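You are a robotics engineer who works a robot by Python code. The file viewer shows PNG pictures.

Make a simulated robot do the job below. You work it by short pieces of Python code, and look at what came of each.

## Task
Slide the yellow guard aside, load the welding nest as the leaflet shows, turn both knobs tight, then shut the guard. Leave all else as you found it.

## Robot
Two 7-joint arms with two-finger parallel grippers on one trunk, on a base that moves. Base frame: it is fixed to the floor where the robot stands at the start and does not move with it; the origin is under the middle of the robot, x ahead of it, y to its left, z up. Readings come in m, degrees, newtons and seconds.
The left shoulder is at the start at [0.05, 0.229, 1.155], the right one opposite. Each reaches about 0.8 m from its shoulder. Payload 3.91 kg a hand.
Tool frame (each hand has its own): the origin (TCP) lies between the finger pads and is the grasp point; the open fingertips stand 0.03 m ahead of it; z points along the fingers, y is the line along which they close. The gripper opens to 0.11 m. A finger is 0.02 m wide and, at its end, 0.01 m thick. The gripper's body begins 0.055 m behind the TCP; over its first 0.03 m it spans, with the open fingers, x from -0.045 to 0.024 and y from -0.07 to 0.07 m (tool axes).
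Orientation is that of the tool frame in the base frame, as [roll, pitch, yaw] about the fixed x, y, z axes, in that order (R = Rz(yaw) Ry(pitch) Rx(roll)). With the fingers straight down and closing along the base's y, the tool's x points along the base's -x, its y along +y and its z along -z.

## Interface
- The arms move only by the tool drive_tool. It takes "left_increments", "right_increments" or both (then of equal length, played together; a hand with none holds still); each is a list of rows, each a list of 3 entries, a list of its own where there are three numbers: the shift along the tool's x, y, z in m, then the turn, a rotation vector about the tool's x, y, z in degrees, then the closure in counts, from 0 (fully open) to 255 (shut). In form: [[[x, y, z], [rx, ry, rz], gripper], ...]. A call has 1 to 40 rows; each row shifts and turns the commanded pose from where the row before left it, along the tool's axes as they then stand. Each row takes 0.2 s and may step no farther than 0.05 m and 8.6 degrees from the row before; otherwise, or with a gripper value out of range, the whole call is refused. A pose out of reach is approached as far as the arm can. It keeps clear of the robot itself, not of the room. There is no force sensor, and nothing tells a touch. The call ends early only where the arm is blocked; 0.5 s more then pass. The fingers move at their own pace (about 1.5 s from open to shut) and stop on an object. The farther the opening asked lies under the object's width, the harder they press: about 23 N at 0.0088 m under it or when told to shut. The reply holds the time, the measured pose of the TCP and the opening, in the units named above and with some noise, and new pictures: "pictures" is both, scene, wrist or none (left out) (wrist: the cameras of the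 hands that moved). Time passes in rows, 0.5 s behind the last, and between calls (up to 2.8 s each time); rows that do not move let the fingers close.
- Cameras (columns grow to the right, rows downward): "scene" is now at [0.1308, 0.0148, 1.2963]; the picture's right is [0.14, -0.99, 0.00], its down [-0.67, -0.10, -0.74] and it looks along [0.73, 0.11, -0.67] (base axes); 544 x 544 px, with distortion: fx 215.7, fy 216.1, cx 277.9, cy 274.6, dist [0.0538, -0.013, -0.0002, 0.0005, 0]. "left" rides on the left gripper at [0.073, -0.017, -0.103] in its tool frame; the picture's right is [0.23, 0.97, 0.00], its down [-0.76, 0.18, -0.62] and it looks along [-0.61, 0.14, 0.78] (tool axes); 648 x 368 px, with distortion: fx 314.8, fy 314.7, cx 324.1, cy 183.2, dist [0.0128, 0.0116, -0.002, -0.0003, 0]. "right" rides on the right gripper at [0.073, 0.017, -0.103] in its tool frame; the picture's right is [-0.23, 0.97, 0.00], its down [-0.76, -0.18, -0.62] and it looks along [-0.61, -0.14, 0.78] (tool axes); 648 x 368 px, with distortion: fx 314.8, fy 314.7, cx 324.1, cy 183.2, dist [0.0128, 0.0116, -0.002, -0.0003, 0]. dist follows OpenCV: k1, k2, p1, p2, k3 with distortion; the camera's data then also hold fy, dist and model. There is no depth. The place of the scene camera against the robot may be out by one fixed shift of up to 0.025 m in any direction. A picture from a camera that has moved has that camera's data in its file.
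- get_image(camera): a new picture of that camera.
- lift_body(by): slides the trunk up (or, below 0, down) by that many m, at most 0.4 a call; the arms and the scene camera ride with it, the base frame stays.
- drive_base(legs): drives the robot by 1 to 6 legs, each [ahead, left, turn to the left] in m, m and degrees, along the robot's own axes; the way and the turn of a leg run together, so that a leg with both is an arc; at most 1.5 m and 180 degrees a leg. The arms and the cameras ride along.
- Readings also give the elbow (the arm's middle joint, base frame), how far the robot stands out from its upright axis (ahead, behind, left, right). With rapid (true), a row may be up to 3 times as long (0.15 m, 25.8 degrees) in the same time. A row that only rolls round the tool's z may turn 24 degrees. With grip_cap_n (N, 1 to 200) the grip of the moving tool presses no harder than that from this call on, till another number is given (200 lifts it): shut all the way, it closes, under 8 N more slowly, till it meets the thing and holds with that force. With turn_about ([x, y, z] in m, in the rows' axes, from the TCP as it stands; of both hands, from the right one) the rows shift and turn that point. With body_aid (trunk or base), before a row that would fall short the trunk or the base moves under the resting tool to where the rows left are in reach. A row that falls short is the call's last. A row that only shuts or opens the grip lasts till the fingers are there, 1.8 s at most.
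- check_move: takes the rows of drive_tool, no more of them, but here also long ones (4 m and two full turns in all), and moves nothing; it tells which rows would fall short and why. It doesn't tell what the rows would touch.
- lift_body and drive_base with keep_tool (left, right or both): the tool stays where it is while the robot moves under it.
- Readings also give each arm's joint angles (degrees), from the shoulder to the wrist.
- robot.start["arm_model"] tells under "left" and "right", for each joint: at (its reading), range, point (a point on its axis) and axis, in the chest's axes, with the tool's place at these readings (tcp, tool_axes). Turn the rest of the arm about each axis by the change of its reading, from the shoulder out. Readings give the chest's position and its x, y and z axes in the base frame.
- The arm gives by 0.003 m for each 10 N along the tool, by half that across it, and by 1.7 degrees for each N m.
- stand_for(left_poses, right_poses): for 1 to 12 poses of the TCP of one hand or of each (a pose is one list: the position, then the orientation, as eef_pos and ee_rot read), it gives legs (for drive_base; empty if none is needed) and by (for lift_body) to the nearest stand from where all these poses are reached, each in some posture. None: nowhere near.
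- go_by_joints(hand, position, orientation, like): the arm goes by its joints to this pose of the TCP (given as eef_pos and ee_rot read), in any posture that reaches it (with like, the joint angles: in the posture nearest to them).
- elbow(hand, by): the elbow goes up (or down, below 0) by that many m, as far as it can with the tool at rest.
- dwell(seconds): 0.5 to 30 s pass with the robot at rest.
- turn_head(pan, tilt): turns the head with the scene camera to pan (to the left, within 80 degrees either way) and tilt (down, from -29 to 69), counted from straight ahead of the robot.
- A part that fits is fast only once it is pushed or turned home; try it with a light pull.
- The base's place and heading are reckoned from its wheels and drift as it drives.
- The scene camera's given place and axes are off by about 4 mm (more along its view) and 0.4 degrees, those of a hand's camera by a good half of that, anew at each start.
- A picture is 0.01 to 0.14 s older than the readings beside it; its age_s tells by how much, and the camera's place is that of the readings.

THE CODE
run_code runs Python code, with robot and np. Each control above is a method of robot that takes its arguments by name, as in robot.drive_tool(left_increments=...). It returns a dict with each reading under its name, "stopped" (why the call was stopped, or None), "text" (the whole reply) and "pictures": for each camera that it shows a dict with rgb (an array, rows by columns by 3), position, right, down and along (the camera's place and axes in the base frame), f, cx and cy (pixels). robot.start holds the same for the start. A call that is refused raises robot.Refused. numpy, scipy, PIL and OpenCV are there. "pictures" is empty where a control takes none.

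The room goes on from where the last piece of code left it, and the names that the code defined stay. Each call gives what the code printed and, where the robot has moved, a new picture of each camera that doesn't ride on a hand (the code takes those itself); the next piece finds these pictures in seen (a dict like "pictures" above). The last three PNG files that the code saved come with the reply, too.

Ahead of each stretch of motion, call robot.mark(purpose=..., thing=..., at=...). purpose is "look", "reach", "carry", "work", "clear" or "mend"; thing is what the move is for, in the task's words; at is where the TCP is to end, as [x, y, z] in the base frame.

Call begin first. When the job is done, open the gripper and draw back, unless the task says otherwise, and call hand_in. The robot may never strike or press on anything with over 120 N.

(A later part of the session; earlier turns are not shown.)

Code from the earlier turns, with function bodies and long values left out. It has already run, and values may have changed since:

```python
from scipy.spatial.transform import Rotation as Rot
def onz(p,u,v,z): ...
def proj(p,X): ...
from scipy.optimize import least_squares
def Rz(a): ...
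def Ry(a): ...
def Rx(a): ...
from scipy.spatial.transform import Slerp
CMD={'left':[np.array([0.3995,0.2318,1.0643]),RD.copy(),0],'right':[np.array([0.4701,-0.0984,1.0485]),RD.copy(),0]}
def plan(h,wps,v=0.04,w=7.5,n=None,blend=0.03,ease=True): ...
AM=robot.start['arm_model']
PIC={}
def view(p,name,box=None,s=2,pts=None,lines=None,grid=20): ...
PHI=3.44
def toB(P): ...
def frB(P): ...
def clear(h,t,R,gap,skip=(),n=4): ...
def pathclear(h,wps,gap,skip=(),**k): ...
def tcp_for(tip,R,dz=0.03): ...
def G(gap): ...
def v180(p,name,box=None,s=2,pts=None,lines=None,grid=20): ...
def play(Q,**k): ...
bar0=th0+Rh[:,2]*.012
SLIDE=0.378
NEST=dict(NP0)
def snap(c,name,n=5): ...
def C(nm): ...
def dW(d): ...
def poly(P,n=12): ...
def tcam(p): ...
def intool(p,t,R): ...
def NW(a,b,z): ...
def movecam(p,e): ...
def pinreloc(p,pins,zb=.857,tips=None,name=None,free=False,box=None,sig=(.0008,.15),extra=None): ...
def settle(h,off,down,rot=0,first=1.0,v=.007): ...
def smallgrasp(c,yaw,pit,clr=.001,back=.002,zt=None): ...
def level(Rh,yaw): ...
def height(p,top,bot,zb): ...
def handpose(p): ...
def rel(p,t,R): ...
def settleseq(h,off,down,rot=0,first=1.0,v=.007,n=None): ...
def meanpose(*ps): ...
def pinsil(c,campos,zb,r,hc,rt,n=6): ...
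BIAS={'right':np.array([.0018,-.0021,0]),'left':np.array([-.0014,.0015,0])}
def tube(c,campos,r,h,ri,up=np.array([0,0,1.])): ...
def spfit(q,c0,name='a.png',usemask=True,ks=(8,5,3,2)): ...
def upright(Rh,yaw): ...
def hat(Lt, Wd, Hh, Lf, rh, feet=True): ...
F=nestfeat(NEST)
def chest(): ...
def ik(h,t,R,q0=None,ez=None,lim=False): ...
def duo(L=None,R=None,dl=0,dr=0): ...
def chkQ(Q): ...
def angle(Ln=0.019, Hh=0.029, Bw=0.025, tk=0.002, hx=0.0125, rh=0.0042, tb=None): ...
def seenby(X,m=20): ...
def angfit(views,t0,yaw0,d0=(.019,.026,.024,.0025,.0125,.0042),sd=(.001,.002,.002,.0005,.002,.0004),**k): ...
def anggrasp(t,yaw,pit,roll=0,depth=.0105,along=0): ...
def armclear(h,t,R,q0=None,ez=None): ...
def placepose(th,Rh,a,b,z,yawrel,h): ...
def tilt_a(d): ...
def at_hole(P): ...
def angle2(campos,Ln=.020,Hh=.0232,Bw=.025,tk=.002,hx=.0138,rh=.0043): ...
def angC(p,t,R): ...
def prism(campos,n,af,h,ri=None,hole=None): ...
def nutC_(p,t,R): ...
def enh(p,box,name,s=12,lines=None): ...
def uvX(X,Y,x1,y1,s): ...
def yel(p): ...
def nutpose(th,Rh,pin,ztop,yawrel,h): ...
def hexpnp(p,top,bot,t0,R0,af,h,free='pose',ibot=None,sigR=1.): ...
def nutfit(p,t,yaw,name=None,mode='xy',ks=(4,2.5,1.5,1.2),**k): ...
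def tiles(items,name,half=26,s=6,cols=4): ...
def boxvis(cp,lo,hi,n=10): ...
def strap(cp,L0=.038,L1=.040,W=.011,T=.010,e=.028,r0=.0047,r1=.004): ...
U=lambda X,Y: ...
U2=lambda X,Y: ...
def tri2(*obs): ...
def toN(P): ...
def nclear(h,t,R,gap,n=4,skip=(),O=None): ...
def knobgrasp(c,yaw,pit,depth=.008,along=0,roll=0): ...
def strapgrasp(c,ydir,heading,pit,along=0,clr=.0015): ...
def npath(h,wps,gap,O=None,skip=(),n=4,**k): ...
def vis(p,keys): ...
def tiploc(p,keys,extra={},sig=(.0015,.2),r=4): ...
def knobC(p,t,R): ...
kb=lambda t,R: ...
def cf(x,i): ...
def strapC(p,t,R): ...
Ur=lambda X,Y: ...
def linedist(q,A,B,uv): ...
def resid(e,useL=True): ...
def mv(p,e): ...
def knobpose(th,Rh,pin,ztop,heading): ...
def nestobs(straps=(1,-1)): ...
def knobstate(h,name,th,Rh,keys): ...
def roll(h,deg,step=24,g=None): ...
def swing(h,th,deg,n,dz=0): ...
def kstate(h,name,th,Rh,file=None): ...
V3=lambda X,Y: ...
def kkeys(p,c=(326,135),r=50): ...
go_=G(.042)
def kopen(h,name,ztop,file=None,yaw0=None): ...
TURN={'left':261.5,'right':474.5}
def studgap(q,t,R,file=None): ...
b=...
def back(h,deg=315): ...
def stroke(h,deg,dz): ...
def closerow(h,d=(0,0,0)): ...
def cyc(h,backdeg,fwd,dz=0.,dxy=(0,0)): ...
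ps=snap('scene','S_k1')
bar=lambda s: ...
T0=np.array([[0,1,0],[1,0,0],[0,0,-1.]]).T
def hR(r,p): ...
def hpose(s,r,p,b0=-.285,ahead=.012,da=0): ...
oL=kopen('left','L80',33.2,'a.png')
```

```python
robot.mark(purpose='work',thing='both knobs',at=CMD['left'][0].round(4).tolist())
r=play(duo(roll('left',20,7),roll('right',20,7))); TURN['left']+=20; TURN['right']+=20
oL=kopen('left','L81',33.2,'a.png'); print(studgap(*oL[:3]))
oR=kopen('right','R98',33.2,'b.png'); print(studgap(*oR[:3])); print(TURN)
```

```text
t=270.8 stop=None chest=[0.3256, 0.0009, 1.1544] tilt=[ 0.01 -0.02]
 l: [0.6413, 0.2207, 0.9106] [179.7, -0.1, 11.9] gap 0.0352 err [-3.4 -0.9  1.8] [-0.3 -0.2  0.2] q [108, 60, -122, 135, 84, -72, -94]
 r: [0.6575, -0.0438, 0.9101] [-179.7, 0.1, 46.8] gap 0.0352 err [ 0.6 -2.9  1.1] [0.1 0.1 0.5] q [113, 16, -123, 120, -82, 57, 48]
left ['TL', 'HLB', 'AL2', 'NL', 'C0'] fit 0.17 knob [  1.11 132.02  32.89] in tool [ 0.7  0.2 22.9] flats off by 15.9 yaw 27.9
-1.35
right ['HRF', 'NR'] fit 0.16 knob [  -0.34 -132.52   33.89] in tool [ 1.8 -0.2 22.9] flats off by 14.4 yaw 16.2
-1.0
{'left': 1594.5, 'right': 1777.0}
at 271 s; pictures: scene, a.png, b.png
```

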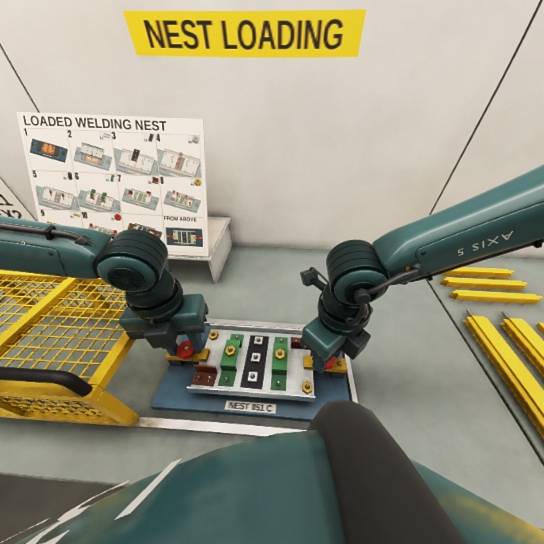

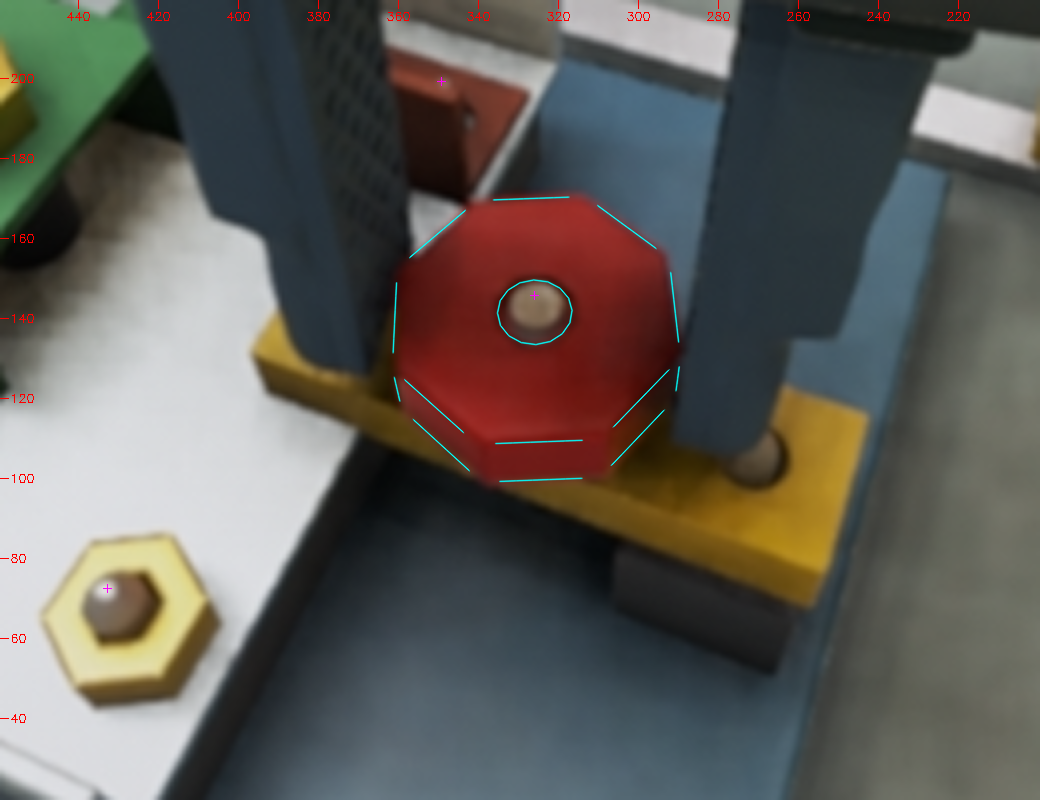

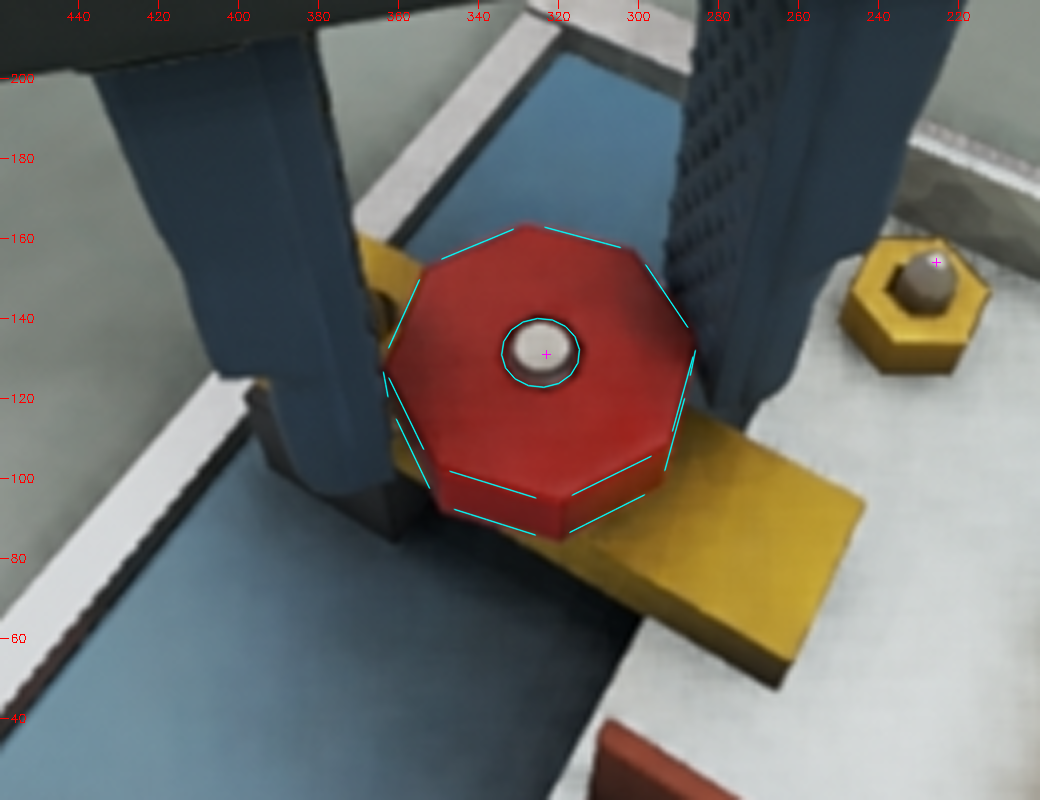

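```python
RR,PP,B0=27,20,-.280
tg,Rg=hpose(SLIDE,RR,PP,B0); tg=tg-BIAS['left']*np.array([1,1,0]); print(BIAS,tg)
cL,RL_,_=CMD['left']; cR,RR_,_=CMD['right']
pre=tg-Rg[:,2]*.052
wL=[(cL+[0,0,.09],RL_,go_),(np.array([.615,.30,1.065]),Slerp([0,1],Rot.from_matrix([RL_,Rg]))(.6).as_matrix(),G(.05)),(pre,Rg,G(.05))]
wR=[(cR+[0,0,.06],RR_,go_),(np.array([.62,-.28,1.07]),RR_,0)]
print('L',pathclear('left',wL,None,skip=('nest',))); print(npath('left',wL,.042,skip=()))
print('R',pathclear('right',wR,None,skip=('nest',))); print(npath('right',wR,.042))
print('grasp',clear('left',tg,Rg,.05,skip=('nest',),n=6))
sL=[(cL.copy(),RL_.copy(),go_)]+plan('left',wL,v=.035); sR=[(cR.copy(),RR_.copy(),go_)]+plan('right',wR,v=.035)
sL=[(a,b,min(g,go_)) for a,b,g in sL]; sR=[(a,b,min(g,go_)) for a,b,g in sR]
Q=duo(sL,sR); chkQ(Q)
for x in Q['right']: print(x[0].round(3),round(x[2]),end='; ')
# whole rest for the left hand
te,Re=hpose(-.003,RR,PP,B0); te=te-BIAS['left']*np.array([1,1,0])
full=sL+[(tg+(te-tg)*u,Rg,G(.05)) for u in np.linspace(0,1,12)]
full.insert(len(sL),((pre+tg)/2,Rg,G(.05)))
chkQ({'left':full,'right':sR+[sR[-1]]*(len(full)-len(sR))})
q=None
for t,R,g in full:
    q,e,P=ik('left',t,R,q); print(q.round().astype(int).tolist(),round(e,1),P[3].round(2))
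```

```text
{'right': array([ 0.002 , -0.0008,  0.    ]), 'left': array([-0.0028,  0.0005,  0.    ])} [0.53795704 0.37560949 1.01304727]
L [(8.8, 0, 'rail', 'guard'), (15.5, 6, 'tip-1', 'guard'), (22.5, 3, 'fin-1', 'guard'), (25.5, 26, 'tip-1', 'handle'), (28.7, 29, 'tip1', 'handle')]
[(7.8, 0, 'rail', 'bar'), (8.8, 0, 'tip-1', 'heelL'), (14.4, 0, 'tip1', 'studL'), (15.1, 0, 'tip-1', 'strapL')]
R [(69.9, 0, 'tip1', 'table'), (70.0, 0, 'tip-1', 'table'), (70.2, 0, 'tip1', 'rail_r'), (76.9, 0, 'tip-1', 'rail_r'), (93.4, 0, 'fin1', 'rail_r')]
[(10.2, 0, 'tip1', 'heelR'), (14.3, 0, 'tip1', 'studR'), (15.1, 0, 'tip1', 'strapR'), (15.2, 0, 'tip-1', 'strapR')]
grasp [(4.1, 'tip1', 'guard'), (6.3, 'tip1', 'handle'), (8.7, 'fin-1', 'handle'), (8.7, 'tip-1', 'handle'), (17.7, 'fin1', 'handle'), (24.3, 'fin1', 'guard')]
17 rows: every row is in reach
[ 0.657 -0.041  0.909] 158; [ 0.657 -0.041  0.925] 158; [ 0.656 -0.043  0.956] 158; [ 0.654 -0.06   0.976] 145; [ 0.649 -0.089  0.989] 126; [ 0.645 -0.118  1.002] 107; [ 0.64  -0.148  1.014] 87; [ 0.636 -0.177  1.027] 68; [ 0.631 -0.207  1.039] 48; [ 0.627 -0.236  1.051] 29; [ 0.622 -0.265  1.064] 10; [ 0.62 -0.28  1.07] 0; [ 0.62 -0.28  1.07] 0; [ 0.62 -0.28  1.07] 0; [ 0.62 -0.28  1.07] 0; [ 0.62 -0.28  1.07] 0; [ 0.62 -0.28  1.07] 0; 30 rows: every row is in reach
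[107, 59, -122, 134, 84, -71, -95] 0.0 [0.54 0.49 1.2 ]
[110, 60, -121, 135, 87, -73, -96] 0.0 [0.54 0.49 1.2 ]
[114, 61, -118, 135, 94, -77, -97] 0.0 [0.53 0.49 1.21]
[118, 62, -115, 135, 99, -81, -99] 0.0 [0.52 0.49 1.22]
[120, 63, -114, 133, 105, -84, -96] 0.0 [0.51 0.5  1.23]
[122, 65, -114, 132, 108, -87, -92] 0.0 [0.51 0.5  1.23]
[123, 66, -114, 130, 112, -90, -88] 0.0 [0.5  0.51 1.22]
[124, 68, -114, 129, 115, -93, -85] 0.0 [0.49 0.51 1.22]
[126, 70, -115, 127, 118, -96, -80] 0.0 [0.48 0.52 1.22]
[127, 72, -115, 125, 121, -98, -76] 0.0 [0.47 0.52 1.21]
[128, 75, -115, 123, 123, -101, -72] 0.0 [0.46 0.52 1.21]
[129, 78, -115, 122, 125, -104, -67] 0.0 [0.44 0.53 1.2 ]
[129, 83, -116, 121, 125, -107, -63] 0.0 [0.42 0.54 1.18]
[130, 87, -116, 120, 125, -111, -59] 0.0 [0.4  0.54 1.17]
[130, 92, -115, 119, 125, -114, -55] 0.0 [0.38 0.54 1.15]
[130, 96, -114, 117, 125, -118, -51] 0.0 [0.37 0.54 1.14]
[130, 98, -114, 116, 125, -119, -49] 0.0 [0.36 0.54 1.13]
[128, 101, -116, 120, 123, -117, -50] 0.0 [0.35 0.54 1.12]
[127, 104, -118, 124, 120, -114, -50] 0.0 [0.33 0.54 1.11]
[127, 100, -119, 128, 123, -108, -44] 0.0 [0.35 0.54 1.12]
[126, 96, -120, 132, 124, -101, -39] 0.0 [0.37 0.54 1.14]
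[125, 90, -121, 135, 126, -94, -35] 0.0 [0.4  0.54 1.16]
[124, 82, -121, 137, 128, -86, -30] 0.0 [0.43 0.54 1.18]
[122, 74, -120, 138, 129, -78, -26] 0.0 [0.46 0.52 1.2 ]
[121, 66, -119, 139, 130, -71, -21] 0.0 [0.5  0.51 1.22]
[119, 58, -117, 138, 131, -65, -17] 0.0 [0.54 0.48 1.23]
[117, 49, -115, 136, 132, -59, -13] 0.0 [0.57 0.45 1.25]
[116, 41, -113, 134, 132, -55, -9] 0.0 [0.6  0.42 1.26]
[115, 33, -112, 130, 133, -52, -6] 0.0 [0.62 0.39 1.26]
[115, 26, -110, 126, 133, -49, -3] 0.0 [0.64 0.35 1.27]
at 271 s; pictures: scene
```

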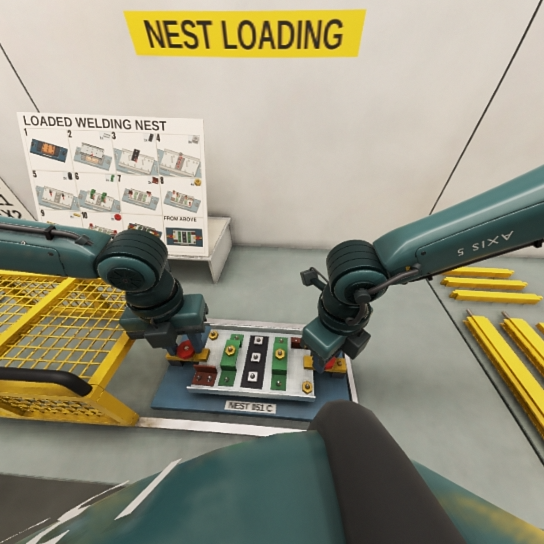

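```python
def trial(RR,PP,B0,AH=.015,pr=False):
    tg,Rg=hpose(SLIDE,RR,PP,B0,AH); tg=tg-BIAS['left']; te=hpose(-.003,RR,PP,B0,AH)[0]-BIAS['left']; pre=tg-Rg[:,2]*.042
    wL=[(cL+[0,0,.09],RL_,go_),(np.array([.61,.285,1.058]),Slerp([0,1],Rot.from_matrix([RL_,Rg]))(.62).as_matrix(),G(.046)),(pre,Rg,G(.046))]
    sL=[(cL.copy(),RL_.copy(),go_)]+plan('left',wL,v=.035)
    full=sL+[((pre+tg)/2,Rg,G(.046))]+[(tg+(te-tg)*u,Rg,G(.046)) for u in np.linspace(0,1,12)]
    q=None; o=[]
    for t,R,g in full: q,e,P=ik('left',t,R,q); o.append(q)
    o=np.array(o); print(RR,PP,B0,'q4max',o[:,3].max().round(),'q6min',o[:,5].min().round(),clear('left',tg,Rg,.046,skip=('nest',),n=3),pathclear('left',wL,None,skip=('nest',))[2:])
    return tg,te,Rg,pre,wL,sL,full
for a in [(25,25,-.315),(24,20,-.32),(26,30,-.32),(28,30,-.32)]: T=trial(*a)
```

```text
25 25 -0.315 q4max 140.0 q6min -112.0 [(6.7, 'tip1', 'handle'), (7.0, 'tip-1', 'handle'), (7.1, 'fin-1', 'handle')] [(16.9, 27, 'tip-1', 'handle'), (22.5, 3, 'fin-1', 'guard'), (22.8, 30, 'tip1', 'handle')]
24 20 -0.32 q4max 140.0 q6min -112.0 [(7.1, 'tip-1', 'handle'), (7.3, 'tip1', 'handle'), (7.5, 'fin-1', 'handle')] [(18.0, 26, 'tip-1', 'handle'), (22.8, 3, 'fin-1', 'guard'), (23.3, 29, 'tip1', 'handle')]
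26 30 -0.32 q4max 140.0 q6min -110.0 [(6.2, 'tip1', 'handle'), (6.9, 'fin-1', 'handle'), (6.9, 'tip-1', 'handle')] [(16.0, 6, 'tip-1', 'guard'), (22.1, 30, 'tip1', 'handle'), (22.5, 3, 'fin-1', 'guard')]
28 30 -0.32 q4max 139.0 q6min -111.0 [(5.2, 'tip1', 'handle'), (6.7, 'tip-1', 'handle'), (6.7, 'tip1', 'guard')] [(16.2, 7, 'tip-1', 'guard'), (22.3, 31, 'tip1', 'handle'), (22.5, 3, 'fin-1', 'guard')]
at 271 s; pictures: none, as the robot has not moved
```

```python
RR,PP,B0=25,27,-.315
tg,te,Rg,pre,wL,sL,full=trial(RR,PP,B0)
chkQ({'left':full,'right':sR+[sR[-1]]*(len(full)-len(sR))})
robot.mark(purpose='reach',thing='yellow guard',at=pre.round(4).tolist())
r=play(duo(sL,sR))
pl=snap('left','L82'); ps=snap('scene','S_k2')
v180(pl,'a.png',(0,0,648,368),2,lines=bar(SLIDE))
view(ps,'b.png',(130,290,380,440),4)
```

```text
25 27 -0.315 q4max 140.0 q6min -112.0 [(6.7, 'tip1', 'handle'), (7.0, 'fin-1', 'handle'), (7.0, 'tip-1', 'handle')] [(16.4, 27, 'tip-1', 'handle'), (22.5, 30, 'tip1', 'handle'), (22.7, 3, 'fin-1', 'guard')]
31 rows: every row is in reach
t=275.7 stop=None chest=[0.3271, 0.0004, 1.1565] tilt=[0.01 0.01]
 l: [0.5525, 0.3657, 1.0495] [-152.3, 24.5, 105.1] gap 0.0452 err [-2.6  2.3  0.5] [-0.2  0.  -0.5] q [131, 102, -116, 121, 128, -113, -48]
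 r: [0.6222, -0.2826, 1.0683] [-179.5, -0.4, 46.3] gap 0.1094 err [ 2.2 -2.6 -1.7] [ 0.6 -0.1  0. ] q [144, 76, -124, 135, -68, 95, 10]
at 276 s; pictures: scene, a.png, b.png
```

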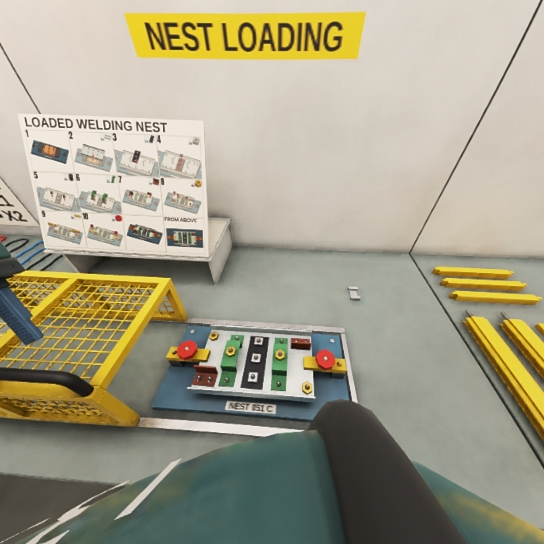

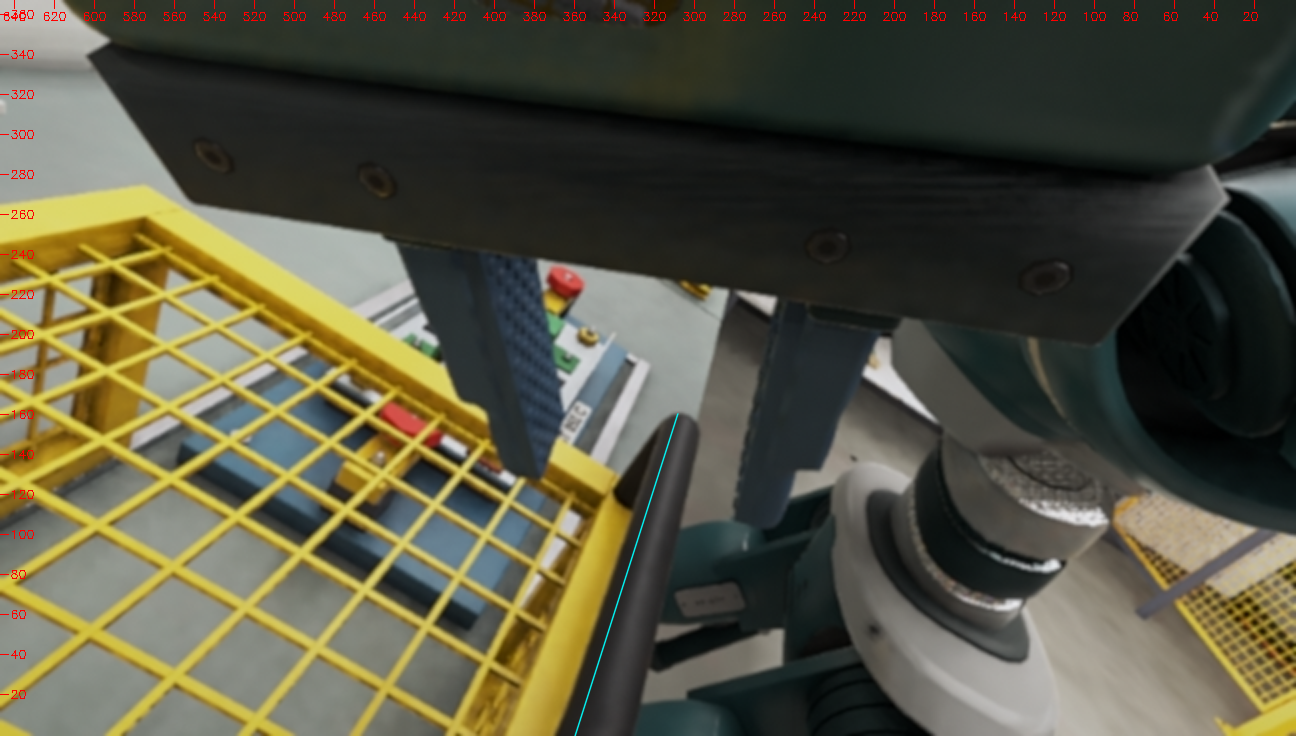

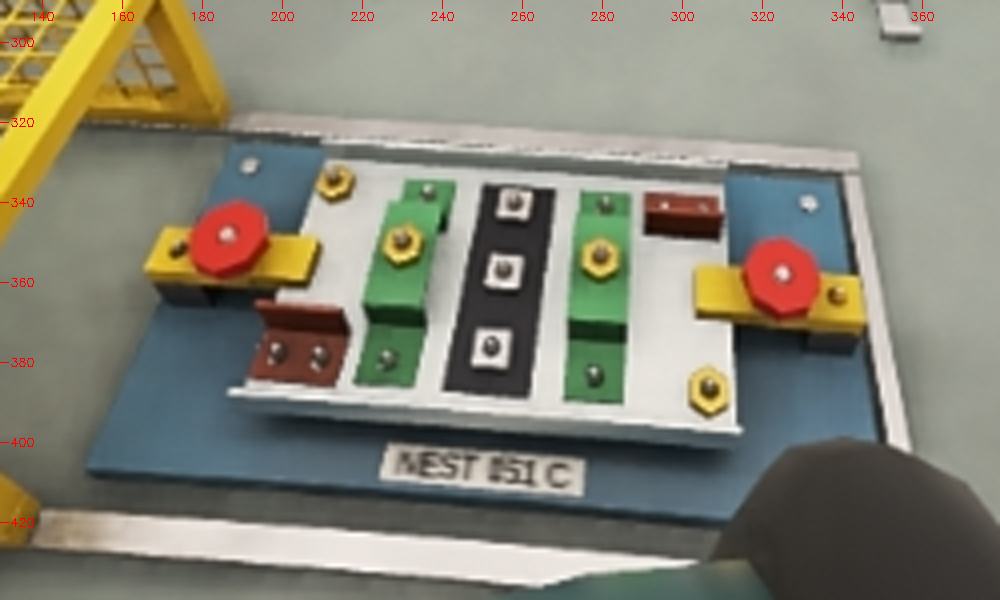

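```python
view(ps,'c.png',(20,110,220,260),5,grid=1000)
g=pl['rgb'].astype(float); lum=g.mean(2); yel=g[...,0]-g[...,2]
for v in (10,30,60,85,105):
    print(v,[int(x) for x in lum[v,296:376:2]])
# rails in the scene picture
gs=ps['rgb'].astype(float).mean(2)
for nm,us,v0 in (('front',range(145,300,12),lambda u:422+(u-145)*.075),('back',range(195,340,12),lambda u:320+(u-190)*.068)):
    P=[]
    for u in us:
        vv=np.arange(int(v0(u))-8,int(v0(u))+9); w=np.clip(gs[vv,u-1:u+2].mean(1)-175,0,None)
        if w.sum()>0: P.append(onz(ps,(u,(vv*w).sum()/w.sum()),.826))
    P=np.array(P).reshape(-1,3); k=np.polyfit(P[:,1],P[:,0],1); print(nm,len(P),'dir',-np.degrees(np.arctan(k[0])).round(2),'res',((np.polyval(k,P[:,1])-P[:,0])*1000).round(1))
a=onz(ps,(186.3,348.0),.888); b=onz(ps,(325.0,358.0),.888); print(a,b,F['SL'],F['SR'],-np.degrees(np.arctan((a[0]-b[0])/(a[1]-b[1]))))
```

```text
10 [68, 66, 64, 62, 59, 57, 55, 53, 52, 52, 51, 50, 51, 50, 50, 50, 48, 35, 38, 44, 52, 58, 60, 59, 55, 49, 44, 41, 39, 37, 36, 34, 33, 32, 36, 84, 117, 116, 119, 123]
30 [106, 106, 105, 106, 107, 108, 109, 110, 112, 113, 113, 106, 110, 112, 73, 38, 43, 48, 55, 59, 63, 66, 62, 56, 48, 41, 38, 35, 33, 33, 33, 59, 114, 119, 119, 124, 130, 138, 142, 146]
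60 [44, 52, 57, 59, 59, 41, 31, 31, 32, 30, 32, 40, 39, 44, 50, 57, 64, 69, 67, 57, 47, 41, 36, 35, 35, 35, 73, 121, 120, 121, 126, 135, 141, 146, 151, 154, 152, 103, 72, 73]
85 [37, 38, 38, 39, 40, 41, 42, 42, 44, 39, 41, 47, 55, 64, 69, 64, 52, 42, 37, 33, 33, 37, 85, 116, 118, 124, 134, 143, 148, 151, 155, 144, 98, 101, 71, 57, 65, 112, 164, 204]
105 [60, 66, 75, 87, 95, 95, 50, 41, 45, 52, 64, 73, 70, 56, 46, 40, 38, 38, 50, 94, 102, 109, 114, 121, 130, 142, 151, 132, 82, 75, 89, 132, 189, 197, 197, 192, 172, 151, 142, 149]
Traceback (most recent call last):
  File "code249", line 11, in <module>
    if w.sum()>0: P.append(onz(ps,(u,(vv*w).sum()/w.sum()),.826))
                           ~~~^^^^^^^^^^^^^^^^^^^^^^^^^^^^^^^^^^
TypeError: onz() missing 1 required positional argument: 'z'
at 276 s; pictures: c.png
```

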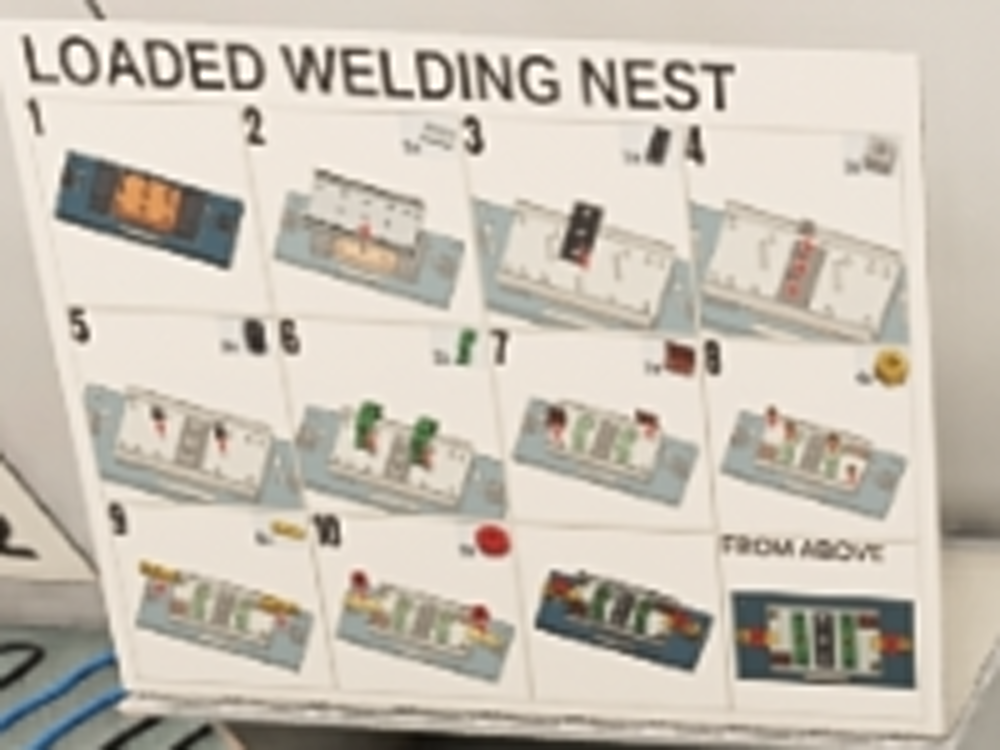

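```python
for nm,us,v0 in (('front',range(150,255,10),lambda u:422.5+(u-145)*.075),('back',range(195,340,12),lambda u:320+(u-190)*.068)):
    P=[]
    for u in us:
        vv=np.arange(int(v0(u))-8,int(v0(u))+9); w=np.clip(gs[vv,u-1:u+2].mean(1)-175,0,None)
        if w.sum()>0: P.append(onz(ps,u,(vv*w).sum()/w.sum(),.826))
    P=np.array(P).reshape(-1,3); k=np.polyfit(P[:,1],P[:,0],1); print(nm,len(P),'dir',-np.degrees(np.arctan(k[0])).round(2),'res',((np.polyval(k,P[:,1])-P[:,0])*1000).round(1))
a=onz(ps,186.3,348.0,.888); b=onz(ps,325.0,358.0,.888); print(a,b,F['SL'],F['SR'],-np.degrees(np.arctan((a[0]-b[0])/(a[1]-b[1]))))
# handle: silhouette edges in the hand picture
E=[(329.3,10),(366.3,10),(324.2,30),(358.5,30),(348.2,60),(340.1,85),(307.3,105),(332.8,105)]
cam=np.array(pl['position'])
def resid(x):
    p0=frB([.0147+x[0],.06,1.003+x[1]]); d=Rz(PHI+x[2])@[0,1,0]; o=[]
    for u,v in E:
        ray=onz(pl,u,v,.5)-cam; n=np.cross(ray,d); n/=np.linalg.norm(n); o.append((abs((p0-cam)@n)-x[3])*1000)
    return np.r_[o,x[1]/.003*.2,(x[2]-.3)/.3*.2,(x[3]-.0075)/.001*.2]
f=least_squares(resid,[-.003,0,.3,.0075],x_scale=[.001,.001,.1,.001]); print(f.x.round(4),f.fun.round(2))
pb=frB([.0147+f.x[0],B0+SLIDE,1.003+f.x[1]]); th,Rh=handpose(pl); print('bar in tool',((pb-th)@Rh*1000).round(1))
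```

```text
front 10 dir 4.07 res [ 0.3  0.1 -0.5 -0.1  0.2 -0.1  0.  -0.2  0.   0.2]
back 12 dir 4.8 res [-1.  -1.2 -0.1  0.4 -1.8  0.6  4.3  2.5  1.3 -1.6 -2.1 -1.2]
[0.64151263 0.21932795 0.888     ] [ 0.65872454 -0.04243628  0.888     ] [0.6416126  0.21991074 0.88786664] [ 0.65921251 -0.04267188  0.88786664] 3.7619825737288224
[-0.0035 -0.0002  0.129   0.0068] [-0.12  0.2   0.1  -0.13 -0.13  0.12  0.   -0.07 -0.01 -0.11 -0.15]
bar in tool [-1.7 -3.2 59.5]
at 276 s; pictures: none, as the robot has not moved
```

```python
c0,R0,_=CMD['left']; tg2=c0+R0@np.array([0,-.0032,.0445])
robot.mark(purpose='reach',thing='yellow guard',at=tg2.round(4).tolist())
s=[(c0+(tg2-c0)*u,R0,G(.046)) for u in (.35,.8,1)]+[(tg2,R0,255)]
r=play({'left':s})
pl=snap('left','L83'); v180(pl,'a.png',(0,0,648,368),2)
D=Rz(3.85)@np.array([0,-1.,0])
steps=np.array([.008,.02,.032]+[.038]*7+[.027,.016,.008,.004]); print(steps.sum())
sl=[(tg2+D*x,R0,255) for x in np.cumsum(steps)]
chkQ({'left':sl})
```

```text
t=277.4 stop=None chest=[0.3273, 0.0006, 1.1565] tilt=[-0.01 -0.01]
 l: [0.5341, 0.3438, 1.0157] [-152.4, 24.3, 105.4] gap 0.0143 err [-2.6  1.8  1.3] [ 0.  -0.  -0.2] q [124, 106, -116, 128, 124, -106, -48]
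 r: [0.622, -0.2827, 1.0686] [-179.5, -0.4, 46.3] gap 0.1094 err [ 2.  -2.7 -1.4] [ 0.6 -0.1  0. ] q [144, 76, -124, 135, -68, 95, 10]
0.381
14 rows: every row is in reach
at 277 s; pictures: scene, a.png
```

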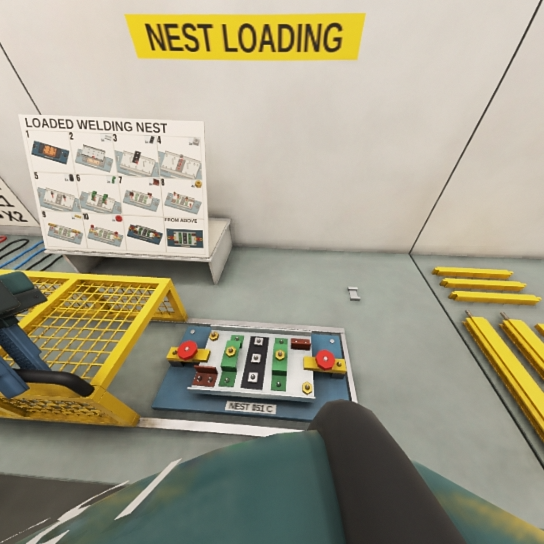

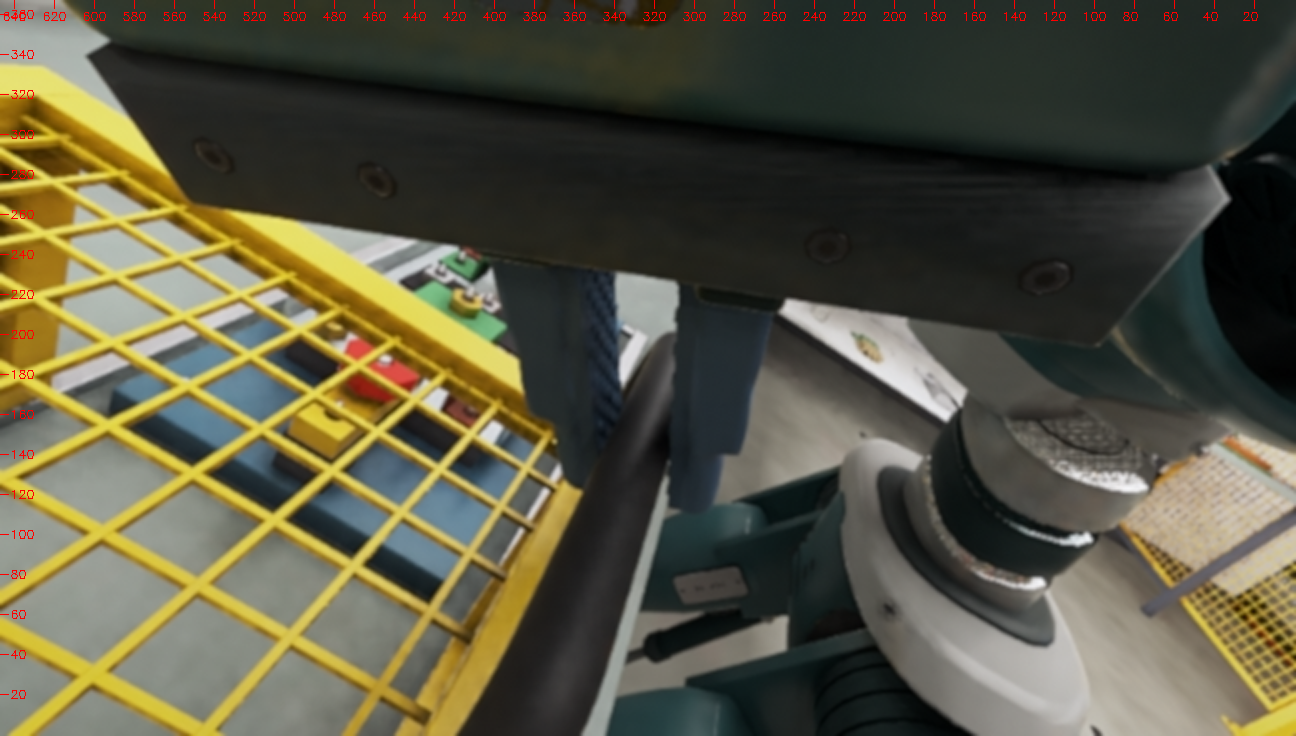

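```python
robot.mark(purpose='work',thing='yellow guard',at=sl[-1][0].round(4).tolist())
r=play({'left':sl})
pl2=snap('left','L84'); ps2=snap('scene','S_k3'); v180(pl2,'a.png',(0,0,648,368),2)
box=lambda s:[frB([[.003,-.384+s,.9603],[.232,-.384+s,.9603],[.232,s,.9603],[.003,s,.9603],[.003,-.384+s,.9603]])]
view(ps2,'b.png',(80,240,440,480),3,lines=box(0))
view(C('S5'),'c.png',(80,220,440,460),3,lines=box(0))
```

```text
t=280.5 stop=None chest=[0.3259, 0.0021, 1.1544] tilt=[0.04 0.03]
 l: [0.5584, -0.0371, 1.0155] [-152.5, 23.6, 105.5] gap 0.0136 err [-3.8  1.   1.1] [ 0.7  0.1 -0. ] q [115, 23, -109, 127, 130, -40, 2]
 r: [0.6227, -0.2826, 1.0699] [-179.5, -0.3, 46.3] gap 0.1094 err [ 2.7 -2.6 -0.1] [ 0.5 -0.   0. ] q [144, 76, -124, 134, -67, 95, 10]
at 280 s; pictures: scene, a.png, b.png, c.png
```

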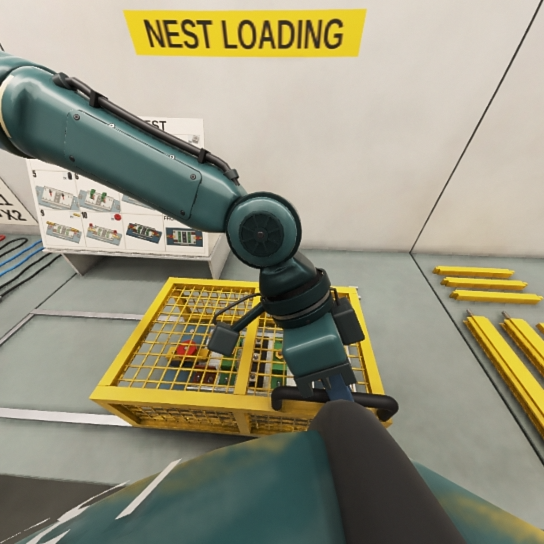

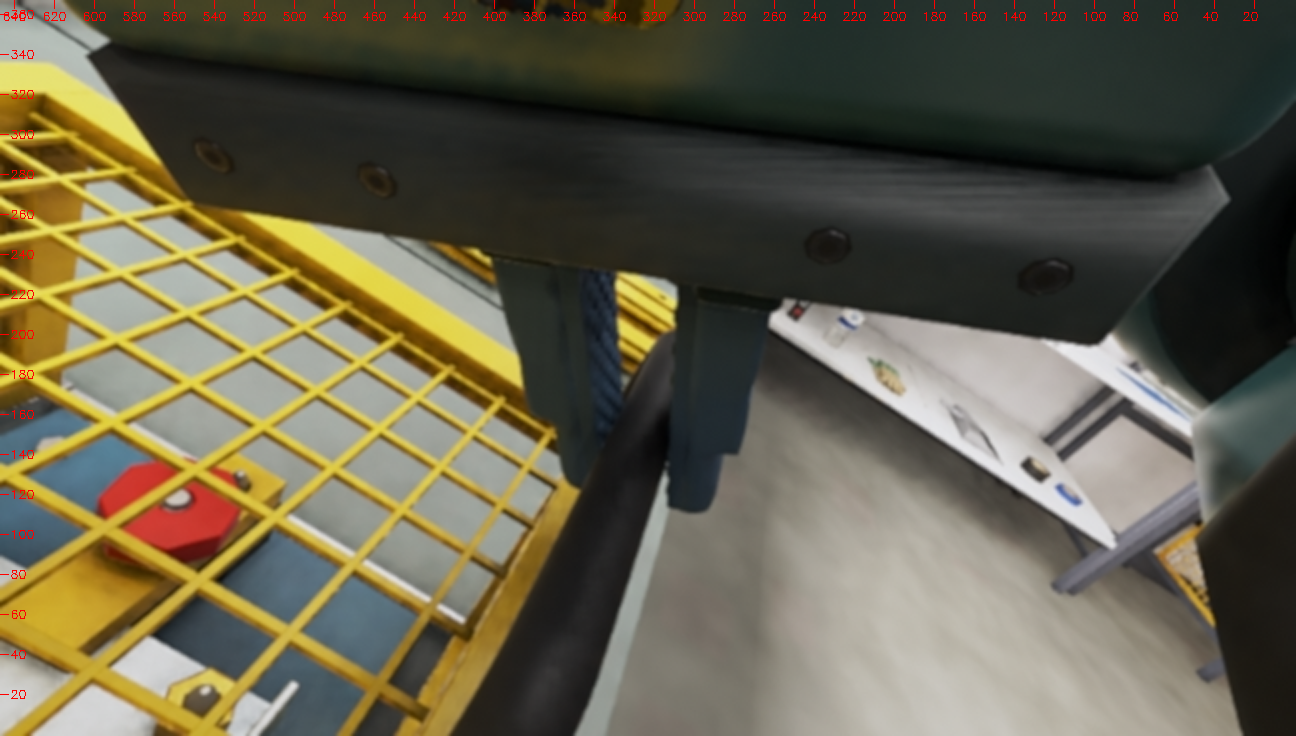

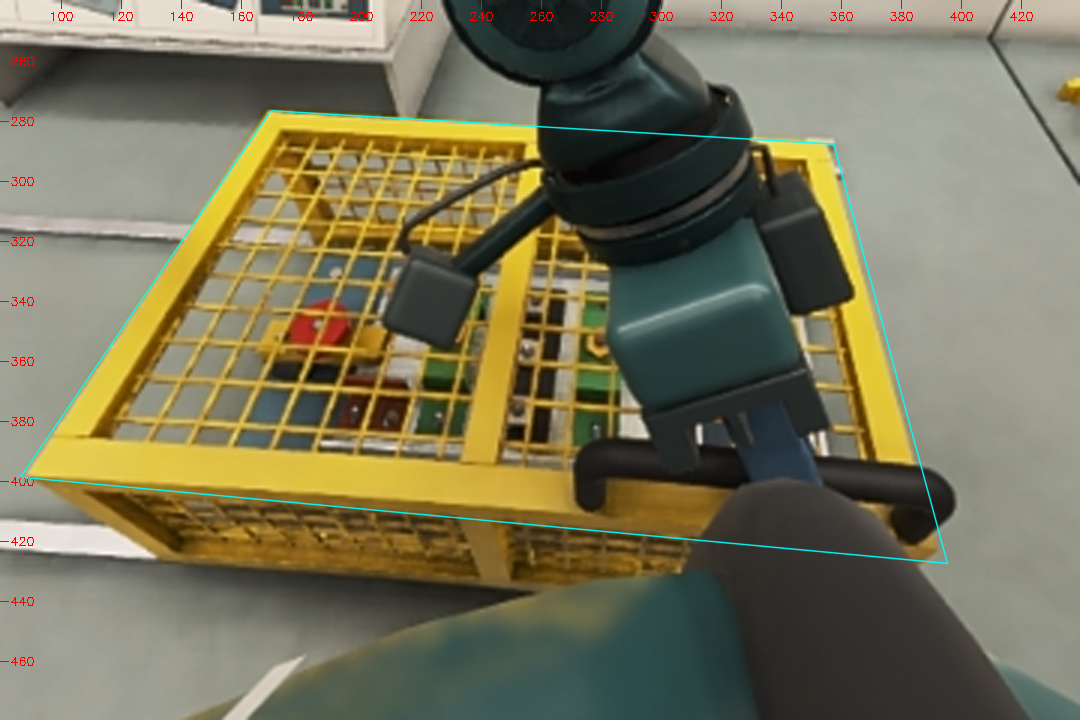

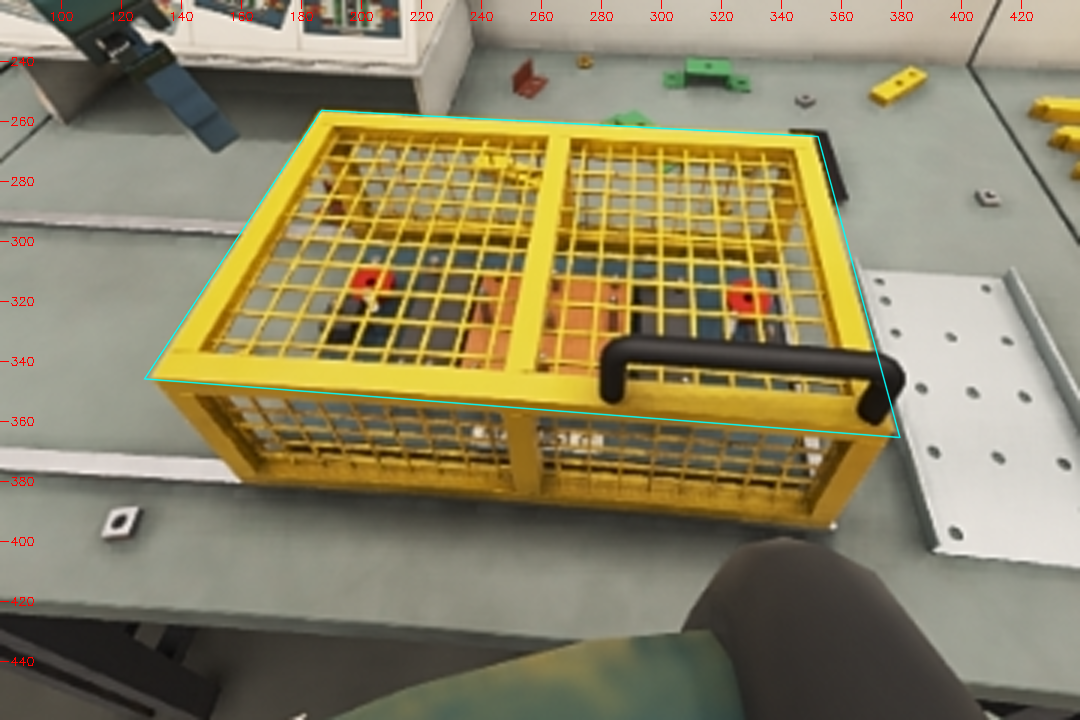

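```python
def guardends(p):
    g=p['rgb'].astype(float); y=g[...,0]-g[...,2]; from scipy.ndimage import map_coordinates
    out=[]
    for b0,sg in((0,1),(-.384,-1)):
        o=[]
        for a in (.06,.09,.12,.15,.17):
            bs=b0+sg*np.arange(-.006,.014,.0002); uv=proj(p,frB(np.c_[np.full(len(bs),a),bs,np.full(len(bs),.9603)]))
            w=map_coordinates(y,[uv[:,1],uv[:,0]],order=1); th=(w[:8].mean()+w[-10:].mean())/2; o.append(bs[np.argmax(w<th)])
        out.append(np.round(np.array(o)*1000,1))
    return out
print('start',guardends(C('S5'))); print('now',guardends(ps2))
# fixed marks: left stud in both pictures, bench seam
for p,nm in((C('S5'),'a'),(ps2,'b')):
    view(p,nm+'.png',(170,285,260,335) if nm=='a' else (150,310,240,360),10,pts=[F['SL'],F['EL']],grid=10)
```

```text
start [array([-1.6, -1.4, -1. , -0.6, -0.4]), array([-382.6, -382.2, -382. , -382.2, -382.2])]
now [array([-1.2, -1. , -0.4, -0.2, -0. ]), array([-381.8, -381.6, -381.4, -381.2, -381. ])]
at 280 s; pictures: a.png, b.png
```

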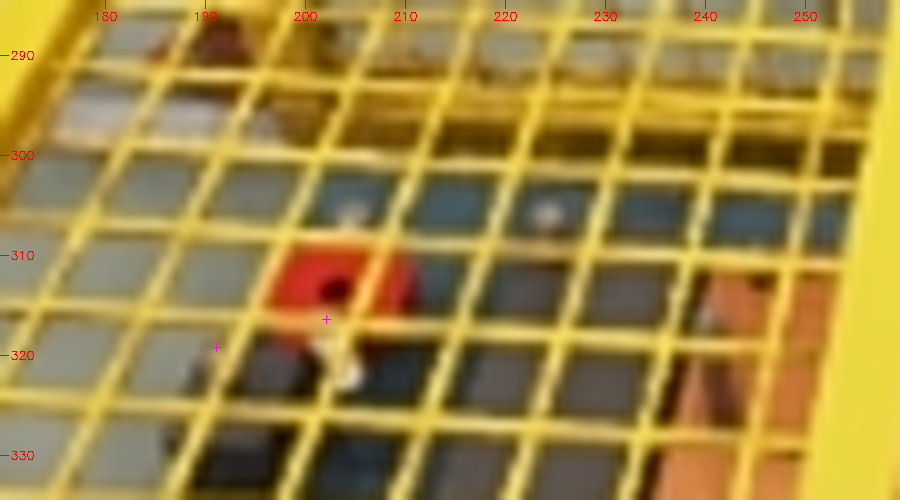

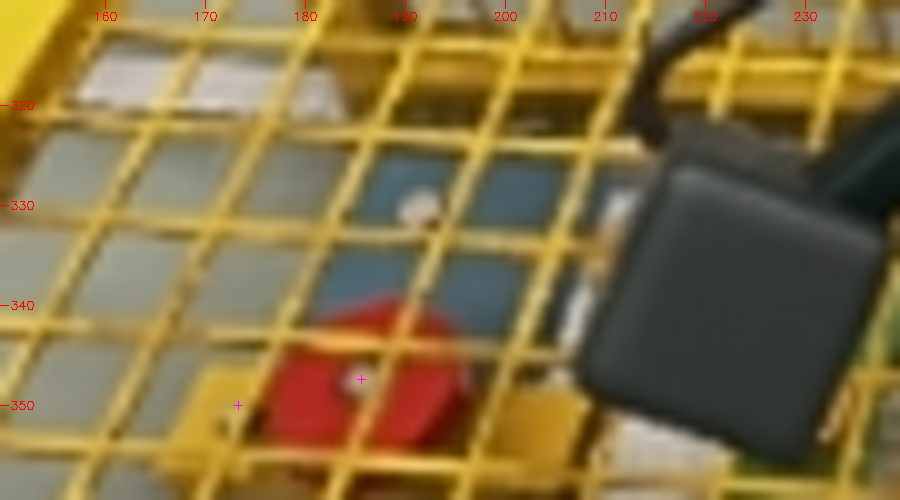

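```python
SLIDE=0.
c0,R0,_=CMD['left']; end=np.array([.595,.16,1.115])
w=[(c0-R0[:,2]*.055,R0,G(.046)),(end,R0,0)]
s=[(c0.copy(),R0.copy(),G(.046))]+[(a,b,min(g,G(.046))) for a,b,g in plan('left',w,v=.035,blend=.02)]
print([clear('left',a,b,.11*(1-g/255),skip=('nest',),n=1)[0] for a,b,g in s]); chkQ({'left':s})
robot.mark(purpose='clear',thing='yellow guard',at=end.tolist())
r=play({'left':s})
ps3=snap('scene','S_k4'); print('now',guardends(ps3)); view(ps3,'a.png',(80,250,420,460),3,grid=1000)
```

```text
[(5.5, 'tip1', 'handle'), (7.7, 'tip-1', 'handle'), (21.2, 'tip-1', 'handle'), (37.5, 'tip-1', 'handle'), (49.7, 'tip1', 'handle'), (69.1, 'tip1', 'handle'), (82.3, 'tip1', 'guard'), (90.2, 'tip1', 'guard'), (94.2, 'tip1', 'guard')]
9 rows: every row is in reach
t=283.1 stop=None chest=[0.3261, 0.0017, 1.1554] tilt=[0.   0.01]
 l: [0.5892, 0.1604, 1.1174] [-152.6, 24.5, 105.2] gap 0.11 err [-5.8  0.4  2.4] [-0.1 -0.3 -0.3] q [123, 66, -102, 128, 144, -80, -20]
 r: [0.622, -0.2828, 1.0698] [-179.5, -0.4, 46.3] gap 0.1094 err [ 2.  -2.8 -0.2] [ 0.6 -0.1  0. ] q [144, 76, -124, 134, -68, 95, 10]
now [array([-2.4, -6. , -1.6, -1.4, -1.2]), array([-383. , -382.6, -382.4, -382.2, -382. ])]
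at 283 s; pictures: scene, a.png
```

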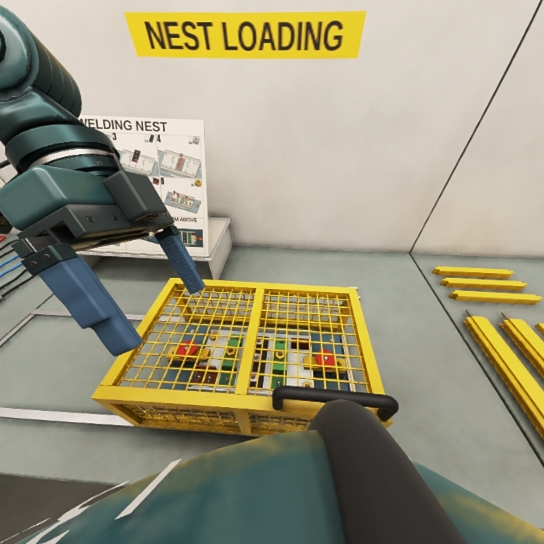

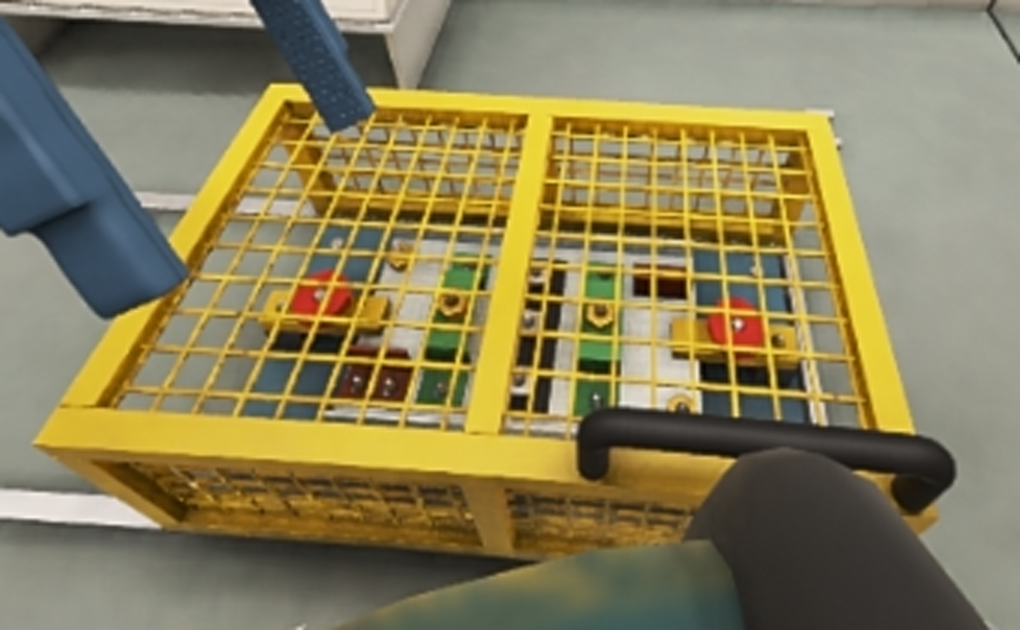

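Request:
hand_in()

```text
Handed in.
```

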